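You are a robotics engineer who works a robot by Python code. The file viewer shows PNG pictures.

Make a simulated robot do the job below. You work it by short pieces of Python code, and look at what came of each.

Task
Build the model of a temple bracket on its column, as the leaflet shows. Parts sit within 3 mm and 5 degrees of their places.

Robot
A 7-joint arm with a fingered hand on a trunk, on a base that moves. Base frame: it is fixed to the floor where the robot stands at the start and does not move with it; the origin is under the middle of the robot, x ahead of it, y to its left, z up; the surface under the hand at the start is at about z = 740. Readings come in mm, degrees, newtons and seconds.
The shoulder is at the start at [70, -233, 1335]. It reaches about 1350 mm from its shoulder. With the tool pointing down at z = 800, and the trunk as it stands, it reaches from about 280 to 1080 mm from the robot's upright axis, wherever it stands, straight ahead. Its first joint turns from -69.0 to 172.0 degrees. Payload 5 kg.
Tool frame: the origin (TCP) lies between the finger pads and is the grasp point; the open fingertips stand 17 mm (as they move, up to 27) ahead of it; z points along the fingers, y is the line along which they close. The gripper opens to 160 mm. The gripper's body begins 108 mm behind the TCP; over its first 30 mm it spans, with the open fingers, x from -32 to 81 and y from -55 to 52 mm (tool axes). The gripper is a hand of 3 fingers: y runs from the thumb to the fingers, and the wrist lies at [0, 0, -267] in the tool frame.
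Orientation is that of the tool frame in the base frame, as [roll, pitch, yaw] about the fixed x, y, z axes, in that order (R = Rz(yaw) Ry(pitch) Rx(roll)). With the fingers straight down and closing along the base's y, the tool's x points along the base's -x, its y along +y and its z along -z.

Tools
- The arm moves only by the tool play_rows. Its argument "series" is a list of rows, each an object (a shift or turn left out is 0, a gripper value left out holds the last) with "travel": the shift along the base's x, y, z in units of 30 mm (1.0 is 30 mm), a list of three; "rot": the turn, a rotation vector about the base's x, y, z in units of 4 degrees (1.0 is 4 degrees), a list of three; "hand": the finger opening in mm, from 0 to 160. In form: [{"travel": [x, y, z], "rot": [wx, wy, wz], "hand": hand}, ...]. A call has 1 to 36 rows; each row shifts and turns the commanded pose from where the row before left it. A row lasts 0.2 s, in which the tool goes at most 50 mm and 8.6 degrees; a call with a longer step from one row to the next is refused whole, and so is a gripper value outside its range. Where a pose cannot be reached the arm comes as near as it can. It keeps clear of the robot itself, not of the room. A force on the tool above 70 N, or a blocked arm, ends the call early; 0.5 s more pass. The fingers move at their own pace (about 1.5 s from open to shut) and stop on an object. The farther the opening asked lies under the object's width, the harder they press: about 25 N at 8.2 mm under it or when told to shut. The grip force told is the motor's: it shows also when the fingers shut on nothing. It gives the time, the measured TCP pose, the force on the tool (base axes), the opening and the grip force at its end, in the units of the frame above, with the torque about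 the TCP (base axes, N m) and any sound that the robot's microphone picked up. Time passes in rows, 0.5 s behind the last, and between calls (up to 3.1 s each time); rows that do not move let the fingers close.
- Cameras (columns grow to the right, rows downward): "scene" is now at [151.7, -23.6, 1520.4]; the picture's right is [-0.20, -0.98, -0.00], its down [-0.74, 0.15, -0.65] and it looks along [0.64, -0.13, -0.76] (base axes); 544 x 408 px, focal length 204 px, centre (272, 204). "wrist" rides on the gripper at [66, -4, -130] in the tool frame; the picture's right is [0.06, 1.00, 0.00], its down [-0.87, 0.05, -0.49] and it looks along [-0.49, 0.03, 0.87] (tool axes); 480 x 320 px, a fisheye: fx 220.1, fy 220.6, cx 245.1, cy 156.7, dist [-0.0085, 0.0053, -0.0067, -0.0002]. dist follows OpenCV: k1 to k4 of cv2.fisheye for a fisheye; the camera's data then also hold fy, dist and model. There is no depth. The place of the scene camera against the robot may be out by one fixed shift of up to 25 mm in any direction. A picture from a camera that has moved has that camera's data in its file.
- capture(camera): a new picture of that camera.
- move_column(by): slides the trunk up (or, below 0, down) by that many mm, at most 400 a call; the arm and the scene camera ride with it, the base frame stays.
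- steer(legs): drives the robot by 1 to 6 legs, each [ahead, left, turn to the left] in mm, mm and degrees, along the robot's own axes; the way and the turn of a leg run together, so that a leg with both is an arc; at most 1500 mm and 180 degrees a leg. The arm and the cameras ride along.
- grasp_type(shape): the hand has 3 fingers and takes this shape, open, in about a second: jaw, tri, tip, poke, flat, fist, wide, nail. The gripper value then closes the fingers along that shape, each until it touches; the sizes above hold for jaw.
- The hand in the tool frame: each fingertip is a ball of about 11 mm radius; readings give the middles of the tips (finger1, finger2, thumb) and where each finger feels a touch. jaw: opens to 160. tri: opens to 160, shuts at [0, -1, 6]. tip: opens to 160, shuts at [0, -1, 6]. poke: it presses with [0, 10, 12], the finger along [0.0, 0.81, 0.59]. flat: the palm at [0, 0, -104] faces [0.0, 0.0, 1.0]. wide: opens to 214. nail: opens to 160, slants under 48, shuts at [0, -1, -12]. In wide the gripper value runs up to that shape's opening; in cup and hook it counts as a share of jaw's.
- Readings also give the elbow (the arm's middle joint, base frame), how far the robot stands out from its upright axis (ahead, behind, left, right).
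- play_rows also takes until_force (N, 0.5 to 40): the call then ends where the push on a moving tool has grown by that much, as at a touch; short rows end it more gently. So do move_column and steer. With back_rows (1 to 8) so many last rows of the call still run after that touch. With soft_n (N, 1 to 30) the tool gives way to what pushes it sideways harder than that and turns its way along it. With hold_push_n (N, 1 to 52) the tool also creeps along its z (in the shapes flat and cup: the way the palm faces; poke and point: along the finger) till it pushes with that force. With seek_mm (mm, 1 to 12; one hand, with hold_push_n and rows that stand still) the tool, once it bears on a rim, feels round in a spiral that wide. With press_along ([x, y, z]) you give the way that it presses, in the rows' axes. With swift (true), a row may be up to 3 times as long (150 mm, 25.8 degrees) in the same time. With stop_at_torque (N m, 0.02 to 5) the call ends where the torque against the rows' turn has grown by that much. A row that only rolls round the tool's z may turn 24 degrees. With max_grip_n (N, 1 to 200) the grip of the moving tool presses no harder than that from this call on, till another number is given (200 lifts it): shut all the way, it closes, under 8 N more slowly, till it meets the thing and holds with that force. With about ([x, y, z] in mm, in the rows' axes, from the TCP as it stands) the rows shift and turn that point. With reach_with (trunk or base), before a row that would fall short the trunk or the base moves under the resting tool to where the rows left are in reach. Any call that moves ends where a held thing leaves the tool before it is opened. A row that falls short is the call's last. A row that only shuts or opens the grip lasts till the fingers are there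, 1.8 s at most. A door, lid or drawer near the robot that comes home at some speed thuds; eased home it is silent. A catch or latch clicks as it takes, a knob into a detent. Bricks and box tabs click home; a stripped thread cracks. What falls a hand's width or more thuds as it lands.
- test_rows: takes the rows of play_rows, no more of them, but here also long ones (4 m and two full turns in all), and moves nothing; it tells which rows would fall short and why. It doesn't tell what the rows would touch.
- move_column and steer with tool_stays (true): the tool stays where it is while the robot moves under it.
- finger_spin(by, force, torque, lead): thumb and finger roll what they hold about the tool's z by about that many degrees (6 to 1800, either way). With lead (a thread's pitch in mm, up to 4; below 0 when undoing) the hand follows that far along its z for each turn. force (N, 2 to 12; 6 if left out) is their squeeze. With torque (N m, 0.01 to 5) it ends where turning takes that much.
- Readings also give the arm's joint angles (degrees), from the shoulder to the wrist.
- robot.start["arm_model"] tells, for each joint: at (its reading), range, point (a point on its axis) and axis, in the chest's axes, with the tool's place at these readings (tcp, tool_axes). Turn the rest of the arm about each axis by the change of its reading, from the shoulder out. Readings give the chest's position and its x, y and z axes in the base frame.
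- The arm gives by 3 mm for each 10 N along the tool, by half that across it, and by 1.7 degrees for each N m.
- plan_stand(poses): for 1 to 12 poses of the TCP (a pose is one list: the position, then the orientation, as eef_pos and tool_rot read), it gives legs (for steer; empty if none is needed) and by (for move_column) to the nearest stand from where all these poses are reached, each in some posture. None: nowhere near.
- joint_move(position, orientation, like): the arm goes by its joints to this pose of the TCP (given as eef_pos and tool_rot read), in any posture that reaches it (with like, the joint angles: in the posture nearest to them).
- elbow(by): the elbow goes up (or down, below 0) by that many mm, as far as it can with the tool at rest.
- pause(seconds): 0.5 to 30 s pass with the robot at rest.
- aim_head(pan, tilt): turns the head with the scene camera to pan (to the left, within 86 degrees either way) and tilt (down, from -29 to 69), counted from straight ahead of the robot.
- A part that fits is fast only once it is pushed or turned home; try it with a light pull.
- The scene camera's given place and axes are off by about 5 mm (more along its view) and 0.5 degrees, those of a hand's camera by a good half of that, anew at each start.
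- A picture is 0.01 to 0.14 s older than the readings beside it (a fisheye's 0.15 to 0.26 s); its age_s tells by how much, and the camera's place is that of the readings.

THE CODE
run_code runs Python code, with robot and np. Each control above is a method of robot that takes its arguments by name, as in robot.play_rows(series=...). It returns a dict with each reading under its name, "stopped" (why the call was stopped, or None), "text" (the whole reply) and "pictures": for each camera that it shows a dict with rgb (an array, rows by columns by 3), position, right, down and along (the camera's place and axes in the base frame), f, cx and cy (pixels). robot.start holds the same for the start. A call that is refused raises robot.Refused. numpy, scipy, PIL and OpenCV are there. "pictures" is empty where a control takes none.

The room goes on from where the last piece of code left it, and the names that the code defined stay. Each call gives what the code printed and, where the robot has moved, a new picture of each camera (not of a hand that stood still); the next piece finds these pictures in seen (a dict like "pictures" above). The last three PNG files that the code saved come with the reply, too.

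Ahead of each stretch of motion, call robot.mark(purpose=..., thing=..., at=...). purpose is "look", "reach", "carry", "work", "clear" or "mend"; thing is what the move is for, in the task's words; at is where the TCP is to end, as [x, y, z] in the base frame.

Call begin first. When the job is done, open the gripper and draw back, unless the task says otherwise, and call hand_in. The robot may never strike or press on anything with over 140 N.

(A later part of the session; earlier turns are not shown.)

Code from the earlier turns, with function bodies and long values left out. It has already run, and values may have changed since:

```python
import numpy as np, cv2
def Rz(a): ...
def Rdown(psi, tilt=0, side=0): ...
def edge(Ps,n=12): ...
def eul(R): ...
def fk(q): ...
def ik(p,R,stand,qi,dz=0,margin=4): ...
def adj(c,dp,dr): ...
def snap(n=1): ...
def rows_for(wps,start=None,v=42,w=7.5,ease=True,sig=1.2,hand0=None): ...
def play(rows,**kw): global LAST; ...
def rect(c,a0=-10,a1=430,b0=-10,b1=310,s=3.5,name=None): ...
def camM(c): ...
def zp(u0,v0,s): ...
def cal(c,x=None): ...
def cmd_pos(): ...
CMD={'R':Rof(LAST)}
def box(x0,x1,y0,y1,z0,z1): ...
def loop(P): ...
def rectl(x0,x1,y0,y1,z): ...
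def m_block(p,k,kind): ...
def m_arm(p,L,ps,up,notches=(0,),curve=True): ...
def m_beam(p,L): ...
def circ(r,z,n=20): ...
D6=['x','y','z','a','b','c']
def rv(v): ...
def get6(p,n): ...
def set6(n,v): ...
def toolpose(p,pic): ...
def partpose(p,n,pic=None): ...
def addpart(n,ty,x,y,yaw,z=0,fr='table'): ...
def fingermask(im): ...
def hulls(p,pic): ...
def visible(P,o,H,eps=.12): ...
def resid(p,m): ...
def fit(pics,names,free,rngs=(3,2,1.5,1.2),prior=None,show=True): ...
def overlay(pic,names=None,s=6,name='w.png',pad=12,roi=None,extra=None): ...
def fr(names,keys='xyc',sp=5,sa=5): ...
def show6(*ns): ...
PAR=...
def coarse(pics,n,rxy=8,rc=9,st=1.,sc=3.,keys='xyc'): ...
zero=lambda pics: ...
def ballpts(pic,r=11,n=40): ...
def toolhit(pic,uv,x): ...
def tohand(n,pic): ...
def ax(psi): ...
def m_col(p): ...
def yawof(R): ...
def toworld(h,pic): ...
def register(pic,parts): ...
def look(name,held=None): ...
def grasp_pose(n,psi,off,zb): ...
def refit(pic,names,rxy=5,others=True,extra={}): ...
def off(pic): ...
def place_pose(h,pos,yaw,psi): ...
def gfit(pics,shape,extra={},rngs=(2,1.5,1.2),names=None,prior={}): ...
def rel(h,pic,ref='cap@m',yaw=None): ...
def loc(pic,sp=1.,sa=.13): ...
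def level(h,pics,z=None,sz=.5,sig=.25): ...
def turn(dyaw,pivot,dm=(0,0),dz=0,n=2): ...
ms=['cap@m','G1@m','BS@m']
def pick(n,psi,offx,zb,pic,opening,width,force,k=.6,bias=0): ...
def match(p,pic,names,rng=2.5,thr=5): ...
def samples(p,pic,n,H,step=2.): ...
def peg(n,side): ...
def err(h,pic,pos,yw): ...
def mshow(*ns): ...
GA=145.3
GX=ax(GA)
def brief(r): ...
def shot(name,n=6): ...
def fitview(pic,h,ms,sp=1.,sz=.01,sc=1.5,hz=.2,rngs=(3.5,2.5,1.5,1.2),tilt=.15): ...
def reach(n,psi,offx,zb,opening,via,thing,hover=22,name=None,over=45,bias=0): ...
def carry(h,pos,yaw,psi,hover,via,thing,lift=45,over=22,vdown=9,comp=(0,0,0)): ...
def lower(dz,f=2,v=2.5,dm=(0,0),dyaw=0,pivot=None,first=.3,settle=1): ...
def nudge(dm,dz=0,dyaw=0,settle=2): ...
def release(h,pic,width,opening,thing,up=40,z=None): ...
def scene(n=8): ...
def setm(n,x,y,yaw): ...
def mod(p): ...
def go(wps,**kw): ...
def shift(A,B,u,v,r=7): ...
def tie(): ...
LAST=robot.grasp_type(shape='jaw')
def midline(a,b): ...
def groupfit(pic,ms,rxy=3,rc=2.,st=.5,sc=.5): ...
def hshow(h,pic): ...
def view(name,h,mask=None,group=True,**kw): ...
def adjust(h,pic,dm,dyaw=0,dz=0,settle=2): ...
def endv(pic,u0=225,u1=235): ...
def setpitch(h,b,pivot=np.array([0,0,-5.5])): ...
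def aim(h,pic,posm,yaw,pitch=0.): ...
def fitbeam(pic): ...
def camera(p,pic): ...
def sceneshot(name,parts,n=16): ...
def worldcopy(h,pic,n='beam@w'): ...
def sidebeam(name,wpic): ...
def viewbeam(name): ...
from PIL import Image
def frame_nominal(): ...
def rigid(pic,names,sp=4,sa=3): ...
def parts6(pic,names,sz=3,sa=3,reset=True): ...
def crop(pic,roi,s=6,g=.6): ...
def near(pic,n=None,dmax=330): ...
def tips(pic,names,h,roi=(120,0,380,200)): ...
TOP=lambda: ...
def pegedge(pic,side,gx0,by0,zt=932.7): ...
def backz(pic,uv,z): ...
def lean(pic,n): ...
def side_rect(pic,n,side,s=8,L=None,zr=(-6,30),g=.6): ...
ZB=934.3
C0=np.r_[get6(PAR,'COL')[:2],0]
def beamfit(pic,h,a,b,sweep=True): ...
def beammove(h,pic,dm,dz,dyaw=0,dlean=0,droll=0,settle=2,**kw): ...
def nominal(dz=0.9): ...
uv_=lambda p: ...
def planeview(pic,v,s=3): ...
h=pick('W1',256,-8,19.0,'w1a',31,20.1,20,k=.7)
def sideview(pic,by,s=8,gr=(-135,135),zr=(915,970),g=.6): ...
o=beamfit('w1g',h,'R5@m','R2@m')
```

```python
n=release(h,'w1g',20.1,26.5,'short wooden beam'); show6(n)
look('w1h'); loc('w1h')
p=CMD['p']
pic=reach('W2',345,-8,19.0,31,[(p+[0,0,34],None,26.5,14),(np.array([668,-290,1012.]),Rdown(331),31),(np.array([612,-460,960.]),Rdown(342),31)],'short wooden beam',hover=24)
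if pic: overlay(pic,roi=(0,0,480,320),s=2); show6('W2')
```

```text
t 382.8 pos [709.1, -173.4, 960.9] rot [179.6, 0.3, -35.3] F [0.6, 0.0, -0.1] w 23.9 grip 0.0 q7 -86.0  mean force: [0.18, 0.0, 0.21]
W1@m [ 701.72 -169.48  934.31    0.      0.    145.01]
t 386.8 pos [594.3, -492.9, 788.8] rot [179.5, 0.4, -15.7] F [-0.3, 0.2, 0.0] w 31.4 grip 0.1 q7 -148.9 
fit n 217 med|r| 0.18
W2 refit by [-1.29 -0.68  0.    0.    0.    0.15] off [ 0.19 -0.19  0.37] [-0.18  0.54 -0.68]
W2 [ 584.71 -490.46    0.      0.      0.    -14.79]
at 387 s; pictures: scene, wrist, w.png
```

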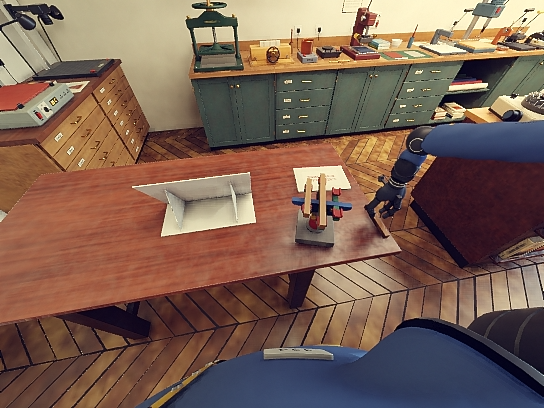

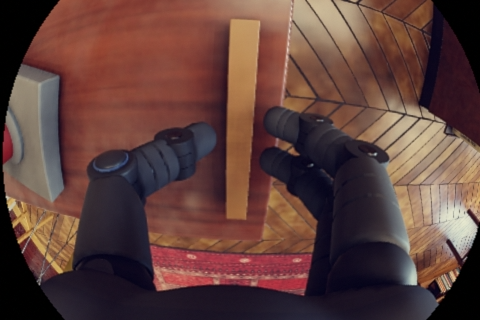

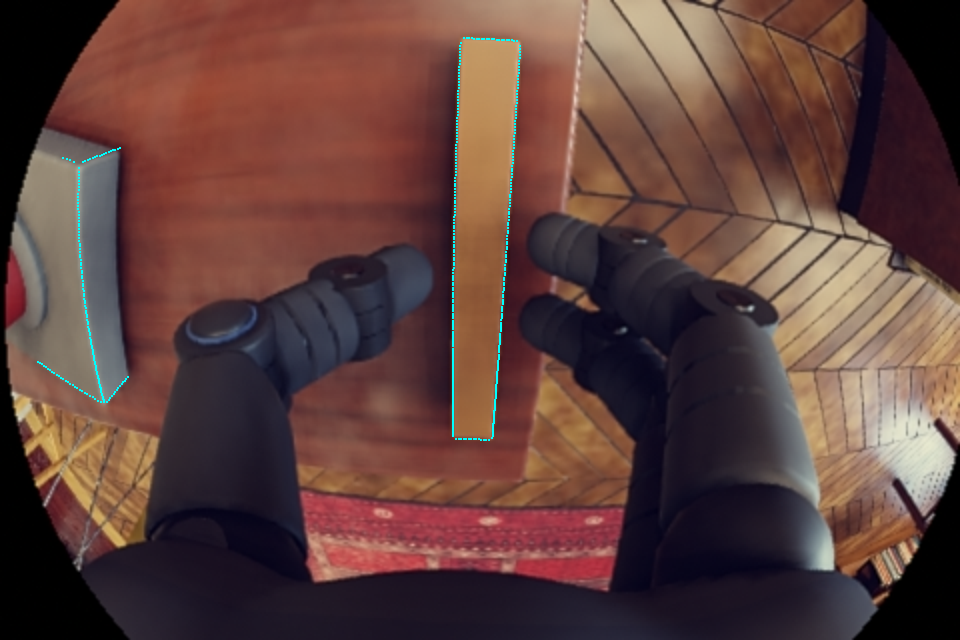

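```python
h=pick('W2',345,-8,19.0,'w2a',31,20.1,20,k=.7)
d=get6(PAR,h); tc=LAST['touch']
if all(x is not None and 8<abs(x[1])<12.5 for x in tc) and abs(d[0]+8)<2.5 and abs((d[5]+90)%180-90)<3:
    mshow('R8@m','R3@m')
    pos=C0+Rz(GA)@np.array([-.3,54.4,ZB]); yw=GA+.1
    r=carry(h,pos,yw,325,15.8,[(np.array([602,-475,900.]),Rdown(342),None),(np.array([622,-385,1018.]),Rdown(333),None)],'short wooden beam',over=34,comp=Rz(GA)@np.array([0,1.1,0]))
    if r and not r['stopped']:
        look('w2c',h); loc('w2c'); o=beamfit('w2c',h,'R8@m','R3@m'); overlay('w2c',roi=(90,0,330,280),s=4)
```

```text
t 388.3 pos [593.0, -492.1, 764.7] rot [179.6, 0.1, -14.7] F [-1.2, -0.4, 0.1] w 31.4 grip 0.1 q7 -150.6 
t 389.4 pos [592.9, -492.2, 764.7] rot [179.6, 0.1, -14.7] F [-1.0, 0.1, -0.1] w 18.4 grip 20.0 q7 -150.6  mean force: [0.06, -0.27, -0.23] touch: [[15.0, 9.9, 5.3], [-15.3, 9.9, 6.2], [-0.4, -9.6, 4.2]]
moved by grip [ 0.63 -0.42  0.    0.    0.   -0.22] off [ 0.2  0.5 -1.3]
W2@h [ -7.22  -0.27 -23.24   0.33   0.08  -0.37]
R8@m [-53.74  54.65 927.  ] yaw -0.85 | R3@m [ 55.2   54.29 927.  ] yaw 0.24 | 
t 393.3 pos [646.0, -264.9, 971.1] rot [179.7, 0.2, -34.6] F [0.2, -0.7, -1.3] w 17.9 grip 20.4 q7 -96.0  touch: [[15.0, 10.4, 4.7], [-14.6, 9.5, 5.2], [0.1, -9.9, 3.8]]
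  R8@m [-53.62  54.16 927.  ] yaw -0.96 block minus notch [1.28 0.21] underside z 947.5
  R3@m [ 55.07  53.99 927.  ] yaw 0.49 block minus notch [1.19 0.16] underside z 949.4
held [ -0.51  53.89 948.48] yaw -0.06 tilt [-1.02  0.01] off [-0.1 -1.7 -1.2]
W2@h [ -6.99  -0.21 -23.72   0.33   0.8   -0.45]
at 393 s; pictures: scene, wrist, w.png
```

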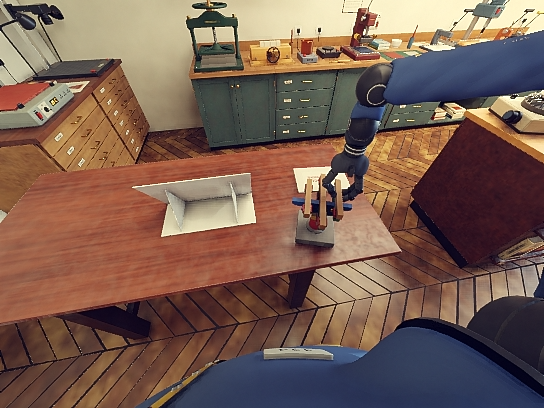

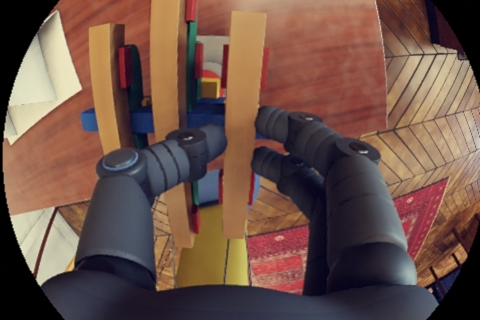

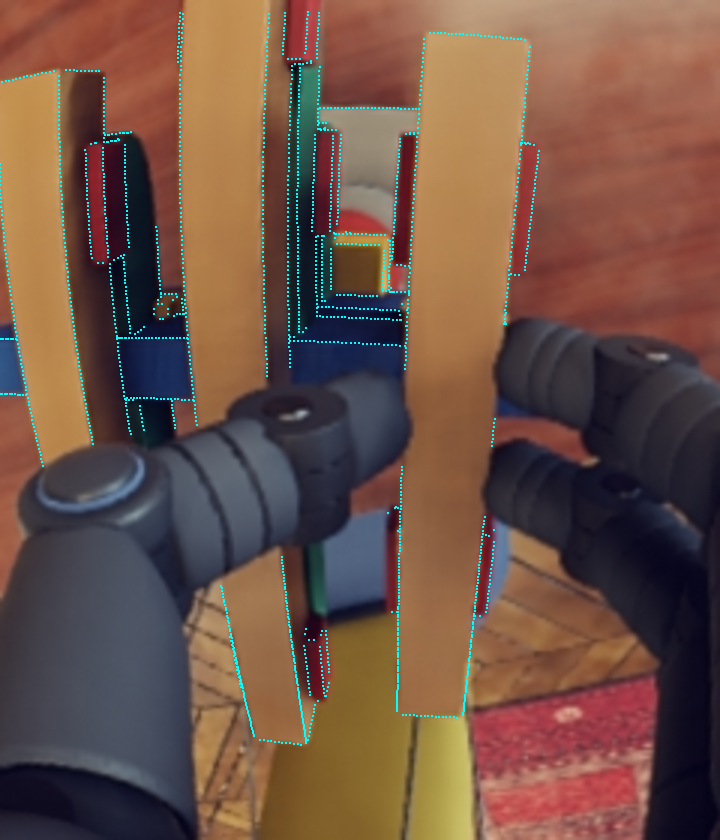

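```python
Image.fromarray(np.vstack([np.hstack([crop(p_,(215,0,285,30),5,1) for p_ in ['w1b','w1c','w2b','w2c']]),np.hstack([crop(p_,(200,190,270,260),5,.8) for p_ in ['w1b','w1c','w2b','w2c']])])).save('c.png')
S3=dict(PAR)
for pic in ['w2b','w2c']:
    set6(h,np.array([-7.22,-0.27,-23.24,0.33,0.08,-0.37]))
    fit([pic],[h],{**fr([h],'xyc',2,2),h+'.b':3,h+'.a':.15,h+'.z':.3},rngs=(2,1.5,1.2)); show6(h)
PAR.update(S3)
for pic in ['w2c']:
    fit([pic],['W1@m','R5@m'],{**fr(['R5@m'],'xyc',.4,.5),**fr(['W1@m'],'xyc',.5,.25),'W1@m.z':3,'W1@m.b':2},rngs=(3,2,1.5,1.2)); mshow('W1@m','R5@m','WL@m'); show6('W1@m')
PAR.update(S3)
```

```text
fit n 199 med|r| 0.15
W2@h [ -7.22  -0.27 -23.29   0.33   0.32  -0.37]
fit n 194 med|r| 0.24
W2@h [ -7.    -0.22 -23.4    0.33   0.63  -0.45]
fit n 201 med|r| 0.12
W1@m [ -0.39 -54.28 934.9 ] yaw -0.57 | R5@m [-54.57 -54.   927.  ] yaw -0.08 | WL@m [  0.61  -0.57 935.35] yaw -0.17 | 
W1@m [ 701.85 -169.53  934.9     0.     -0.16  144.73]
at 393 s; pictures: c.png
```

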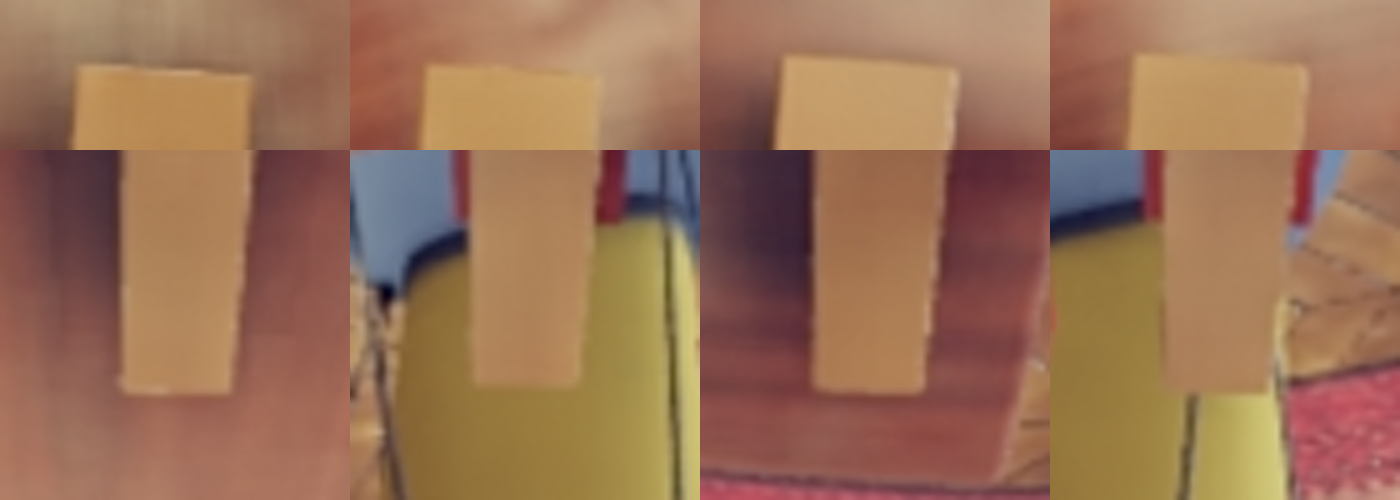

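```python
def beamfit2(pic,h,a,b):
    ns=sorted(set(near(pic,dmax=420))|{h,a,b})
    free={**fr([pic],D6,.5,.13),**fr([m for m in ms if m in ns],'xyc',.5,.7),**fr([h],'xyc',1,1),h+'.b':.05,h+'.z':.05}
    fit([pic],ns,free,rngs=(3,2,1.5,1.2),show=False)
    t,R=partpose(PAR,h,pic); d=R[:,0]*np.sign(R[:,0]@GX); out=[]
    for n in (a,b):
        q,Q=partpose(PAR,n); s=np.sign(mod(q)[0]); e=Rz(GA).T@(q-(t+s*54.4*d)); out.append(e)
        print(' ',n,mod(q).round(2),'yaw',round((yawof(Q)-GA+45)%90-45,2),'block minus notch',e[:2].round(2),'underside z',(t+s*54.4*d)[2].round(1))
    hshow(h,pic); show6(h); return out
set6(h,np.array([-7.1,-0.22,-23.5,0.33,-0.15,-0.45]))
o=beamfit2('w2c',h,'R8@m','R3@m')
r=beammove(h,'w2c',(o[0][0]*.9,(o[0][1]+o[1][1])/2),-1.5)
look('w2d',h); loc('w2d'); o=beamfit2('w2d',h,'R8@m','R3@m'); overlay('w2d',roi=(190,0,310,250),s=5)
```

```text
R8@m [-53.6   54.13 927.  ] yaw -1.09 block minus notch [1.41 0.19] underside z 948.6
  R3@m [ 54.96  53.92 927.  ] yaw 0.7 block minus notch [1.17 0.11] underside z 948.8
held [ -0.61  53.88 948.72] yaw -0.07 tilt [-0.1   0.05] off [-0.1 -1.7 -1.2]
W2@h [ -6.92  -0.2  -23.5    0.33  -0.14  -0.45]
t 394.0 pos [645.7, -263.9, 971.4] rot [179.7, 0.2, -34.6] F [0.0, 0.3, -0.4] w 17.9 grip 19.9 q7 -95.9  mean force: [0.35, 0.05, -0.67] touch: [[15.3, 10.4, 5.4], [-15.6, 10.9, 5.4], [-0.4, -10.3, 4.3]]
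  R8@m [-53.65  54.21 927.  ] yaw -0.73 block minus notch [ 1.14 -0.96] underside z 946.8
  R3@m [ 54.94  53.84 927.  ] yaw 0.62 block minus notch [ 0.93 -1.13] underside z 946.9
held [ -0.39  55.07 946.87] yaw -0.1 tilt [-0.04  0.12] off [-1.1 -0.6 -1.5]
W2@h [ -6.93  -0.18 -23.5    0.33  -0.13  -0.46]
at 394 s; pictures: scene, wrist, w.png
```

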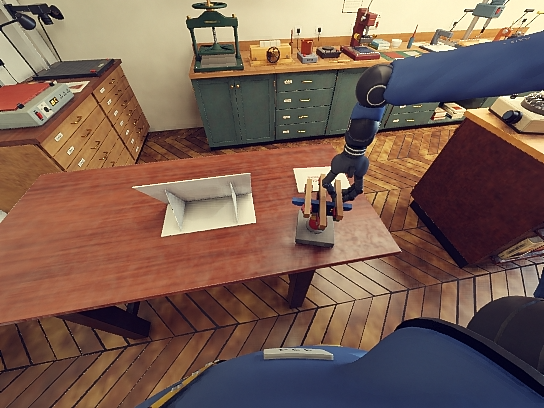

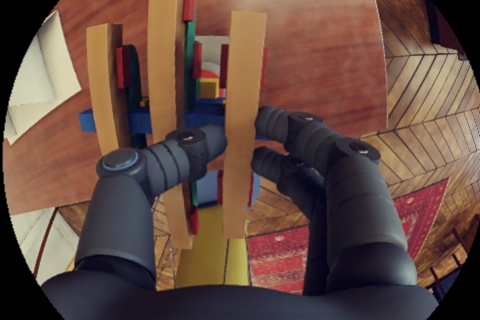

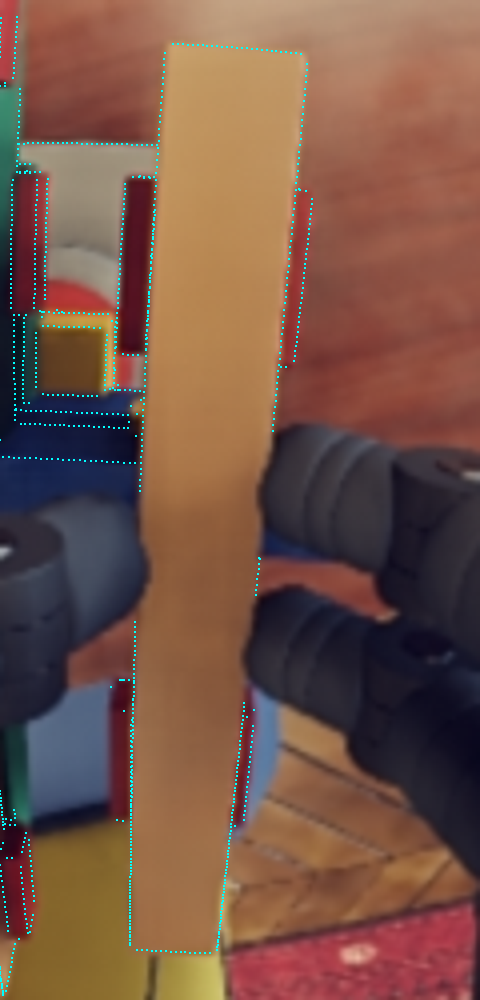

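```python
r=nudge((.7,-.7),-.2)
look('w2e',h); loc('w2e'); o=beamfit2('w2e',h,'R8@m','R3@m')
if max(abs(o[0][1]),abs(o[1][1]))<.45 and abs(o[0][0])<.7:
    r=lower(7.0,1.6,1.5,dm=(o[0][0]*.6,(o[0][1]+o[1][1])/3),first=0.3,settle=2)
    look('w2f',h); loc('w2f'); o=beamfit2('w2f',h,'R8@m','R3@m'); overlay('w2f',roi=(190,0,310,250),s=5)
```

```text
t 394.9 pos [644.8, -262.8, 970.4] rot [179.7, 0.2, -34.6] F [0.5, 0.3, -0.1] w 17.9 grip 20.2 q7 -95.8  mean force: [-0.17, -0.25, -0.72] touch: [[14.8, 10.4, 5.6], [-15.2, 10.1, 5.3], [-0.7, -10.5, 3.8]]
  R8@m [-53.72  54.21 927.  ] yaw -0.94 block minus notch [-0.02  0.15] underside z 946.0
  R3@m [ 55.05  53.88 927.  ] yaw 0.78 block minus notch [-0.04  0.01] underside z 946.1
held [  0.69  53.97 946.08] yaw -0.1 tilt [-0.04  0.06] off [-0.7 -1.  -2.1]
W2@h [ -6.91  -0.2  -23.5    0.33  -0.12  -0.45]
t 396.7 pos [645.2, -260.6, 964.8] rot [179.7, 0.2, -34.6] F [0.1, 0.8, -1.6] w 17.9 grip 20.2 q7 -95.9  mean force: [0.1, -0.21, -1.27] touch: [[15.2, 10.1, 5.6], [-15.2, 10.4, 6.1], [-0.2, -9.6, 3.5]]
  R8@m [-53.61  53.95 927.  ] yaw 0.24 block minus notch [-0.53 -0.53] underside z 939.1
  R3@m [ 55.16  53.83 927.  ] yaw 0.85 block minus notch [-0.55 -0.63] underside z 939.2
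held [  1.31  54.47 939.16] yaw -0.01 tilt [-0.07  0.09] off [-0.1 -0.5 -2. ]
W2@h [ -6.87  -0.11 -23.5    0.33  -0.11  -0.32]
at 397 s; pictures: scene, wrist, w.png
```

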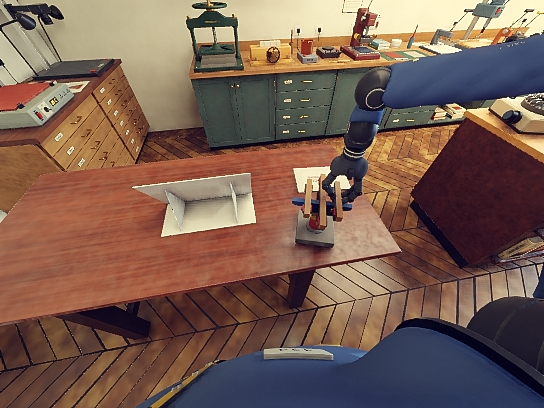

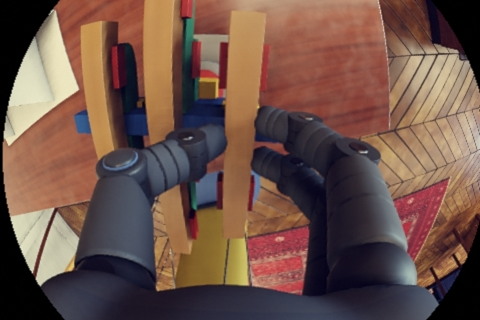

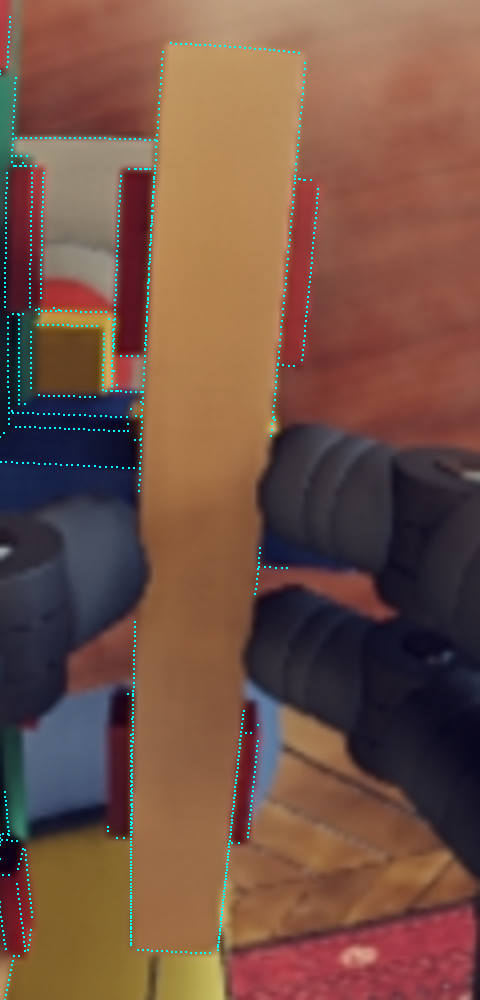

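```python
r=lower(5.2,1.8,1.2,dm=(-.5,-.45),first=.3,settle=2)
look('w2g',h); loc('w2g'); o=beamfit2('w2g',h,'R8@m','R3@m'); overlay('w2g',roi=(190,0,310,250),s=5)
```

```text
t 398.6 pos [644.5, -260.7, 960.7] rot [179.7, 0.2, -34.6] F [-0.1, -1.1, 1.4] w 18.2 grip 20.1 q7 -95.9 stopped in row 7: the force on the tool changed by as much a touch: [[14.3, 9.8, 4.9], [-15.1, 10.0, 6.0], [0.7, -10.7, 4.6]]
   cmd now [ 645.2 -261.6  960. ]
  R8@m [-53.73  53.35 927.  ] yaw 0.46 block minus notch [-0.12 -0.2 ] underside z 935.1
  R3@m [ 55.23  53.32 927.  ] yaw 0.49 block minus notch [ 0.04 -0.26] underside z 935.2
held [  0.79  53.56 935.16] yaw 0.02 tilt [-0.04  0.02] off [ 0.1 -0.4 -1.4]
W2@h [ -6.87  -0.12 -23.5    0.33  -0.1   -0.26]
at 399 s; pictures: scene, wrist, w.png
```

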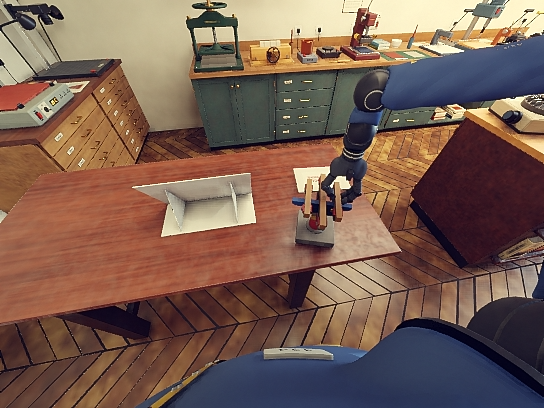

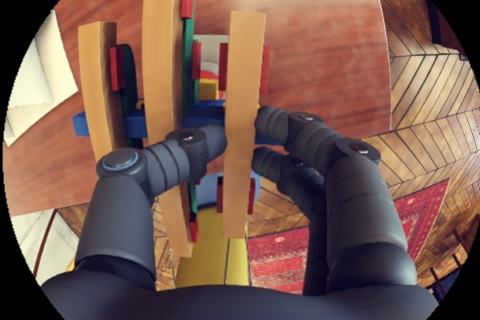

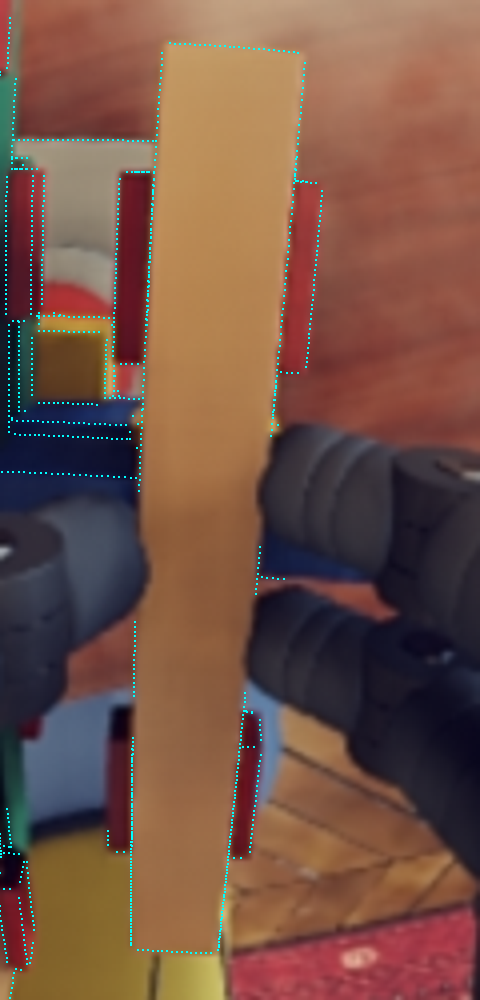

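```python
n=release(h,'w2g',20.1,26.5,'short wooden beam'); show6(n)
p=CMD['p']; end=np.array([578,-358,1040.])
robot.mark(purpose="clear",thing="short wooden beam",at=end.tolist())
r=go([(p+[0,0,36],None,26.5,14),(np.array([620,-300,1025.]),None,45),(end,None,60)],settle=1)
look('fin'); loc('fin'); overlay('fin',roi=(20,0,260,200),s=5)
Image.fromarray(crop('fin',(20,0,260,200),5,.75)).save('c.png')
```

```text
t 400.3 pos [644.6, -260.6, 960.4] rot [179.7, 0.2, -34.6] F [0.6, -0.6, 0.1] w 26.8 grip 0.1 q7 -95.9  mean force: [-0.26, -0.11, 0.5]
W2@m [ 639.48 -257.52  935.16    0.      0.    -34.68]
t 402.6 pos [577.8, -361.2, 1039.7] rot [179.7, 0.2, -34.6] F [-0.2, 0.0, 0.0] w 60.0 grip 0.0 q7 -108.2
at 403 s; pictures: scene, wrist, w.png, c.png
```

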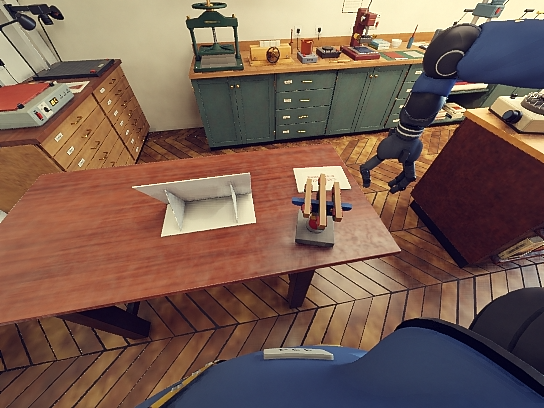

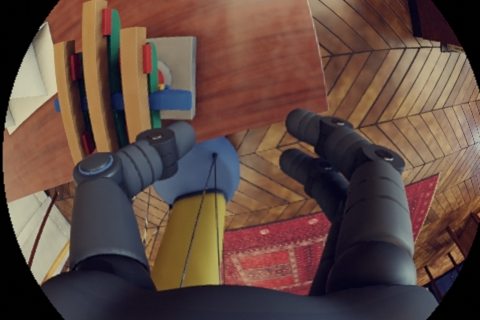

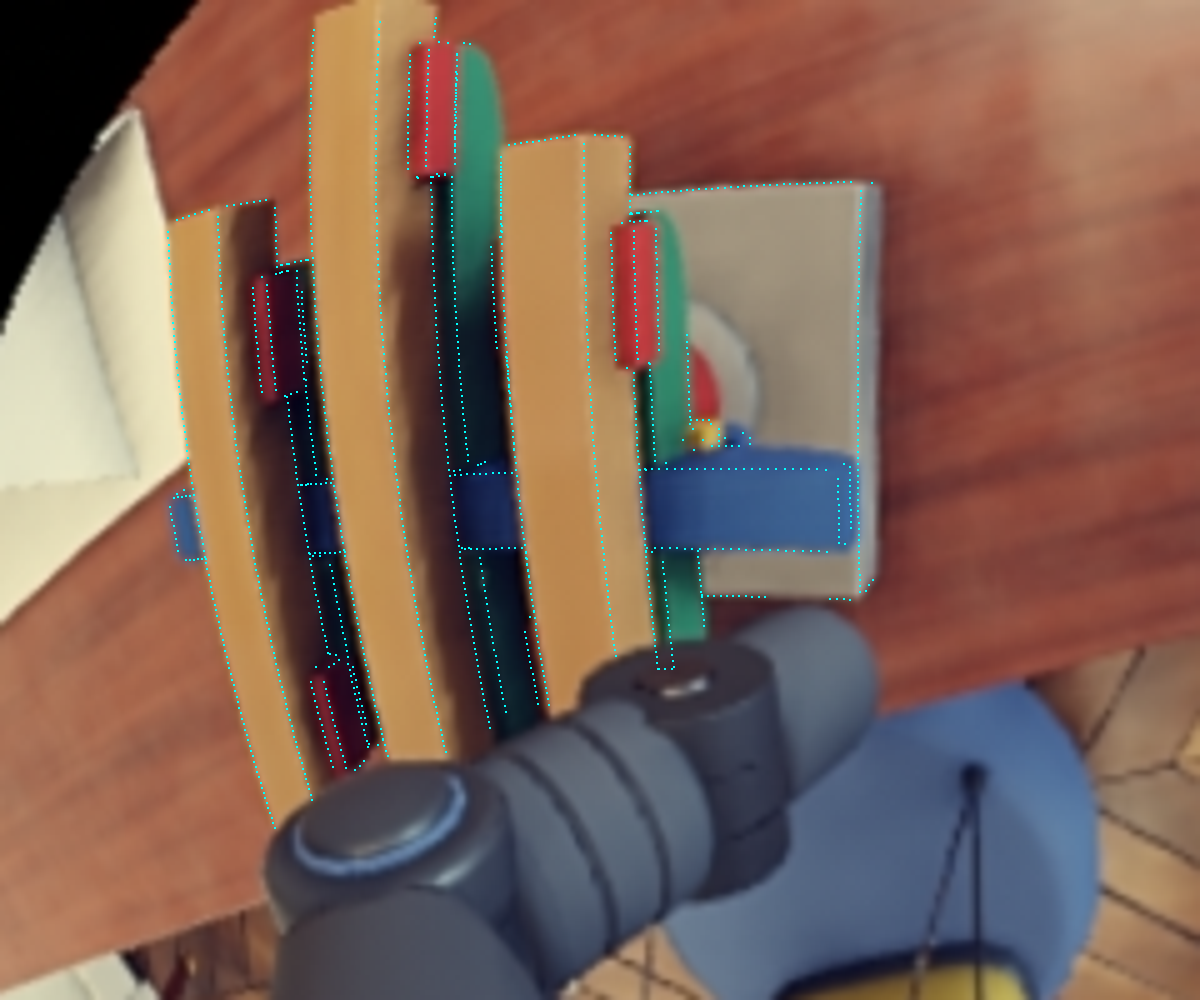

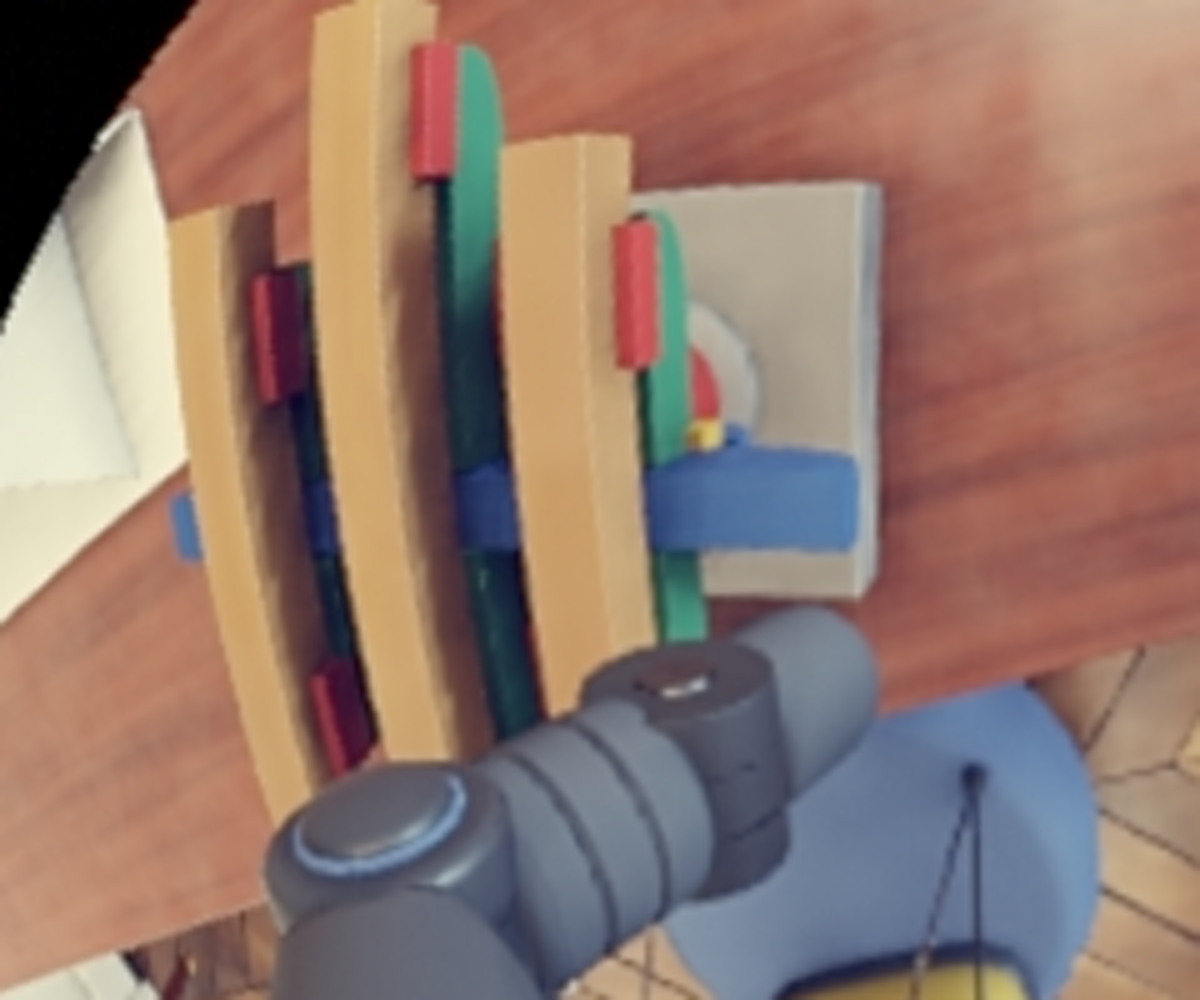

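```python
S4=dict(PAR)
BM=['WL@m','W1@m','W2@m']
ns=near('fin',dmax=520)
free={**fr(['fin'],D6,.6,.13),**fr([m for m in ms if m in ns],'xyc',.4,.3),**{b+'.z':2 for b in BM},**{b+'.a':1 for b in BM},**{b+'.b':1 for b in BM},'Lbl':4}
fit(['fin'],ns,free,rngs=(3,2,1.5,1.2))
for b in BM:
    t,R=partpose(PAR,b); d=R[:,0]*np.sign(R[:,0]@GX); L=102 if b=='WL@m' else 54.4
    print(b,mod(t).round(1),'z at blocks',(t-L*d)[2].round(1),(t+L*d)[2].round(1),'yaw',round((yawof(R)-GA+45)%90-45,2))
print('Lbl',PAR['Lbl']); mshow(*ms); print(len(ms))
sc=robot.capture(camera='scene')['pictures']['scene']['rgb']
Image.fromarray(cv2.resize(sc[140:270,120:420],None,fx=4,fy=4,interpolation=cv2.INTER_CUBIC)).save('c.png')
```

```text
fit n 911 med|r| 0.18
WL@m [  0.8  -0.2 936.2] z at blocks 936.1 936.3 yaw -0.3
W1@m [ -0.4 -54.6 934.7] z at blocks 934.7 934.7 yaw -0.61
W2@m [  0.8  53.9 936.2] z at blocks 936.2 936.2 yaw -0.06
Lbl 223.6283534444396
cap@m [  0.15  -0.68 839.88] yaw 0.11 | G1@m [  0.08  -0.55 864.29] yaw -0.11 | BS@m [  0.29  -0.43 864.3 ] yaw -0.29 | R4@m [-53.52   0.01 889.9 ] yaw 0.56 | R6@m [ 53.76  -0.58 889.9 ] yaw 0.47 | Y1@m [ -0.51 -54.07 889.9 ] yaw -0.67 | Y2@m [  0.02  53.99 889.9 ] yaw 0.18 | LG@m [ -1.06  -0.63 901.8 ] yaw -0.12 | G2@m [ -0.2  -53.97 901.8 ] yaw -0.38 | G3@m [  0.3   53.79 901.8 ] yaw 0.14 | BL@m [ -0.34  -0.56 901.8 ] yaw -0.26 | R2@m [ 53.33 -54.81 927.  ] yaw 0.15 | R1@m [102.84  -0.71 927.  ] yaw -0.02 | R3@m [ 55.23  53.32 927.  ] yaw 0.49 | R8@m [-53.62  52.93 927.  ] yaw 0.44 | R7@m [-102.94   -0.71  927.  ] yaw -0.09 | R5@m [-54.59 -53.82 927.  ] yaw -0.39 | WL@m [  0.8   -0.16 936.2 ] yaw -0.3 | W1@m [ -0.37 -54.56 934.7 ] yaw -0.61 | W2@m [  0.78  53.86 936.19] yaw -0.06 | 
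20
at 403 s; pictures: c.png
```

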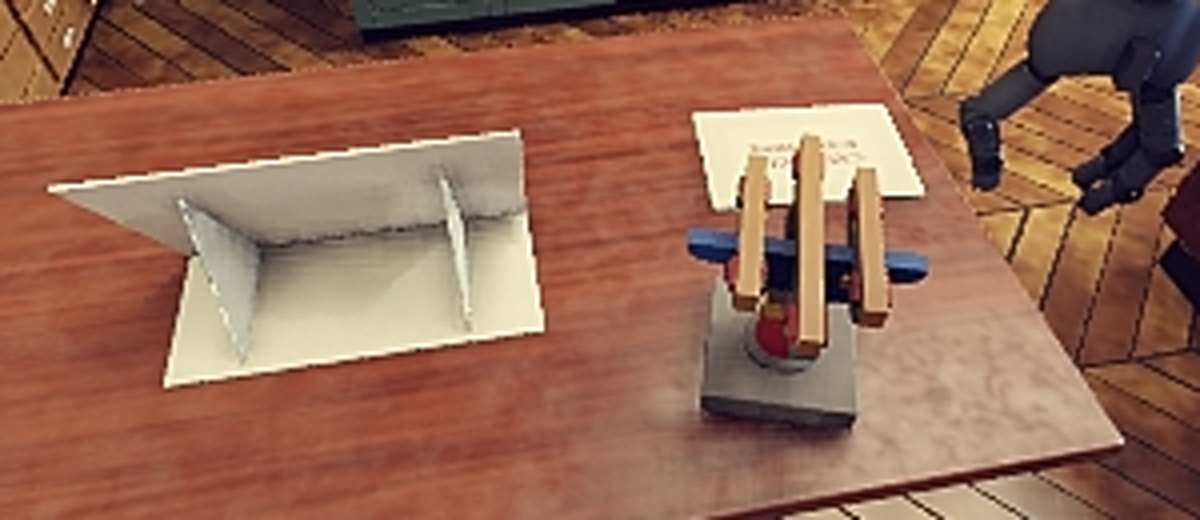

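Request:
hand_in()

```text
Handed in.
```

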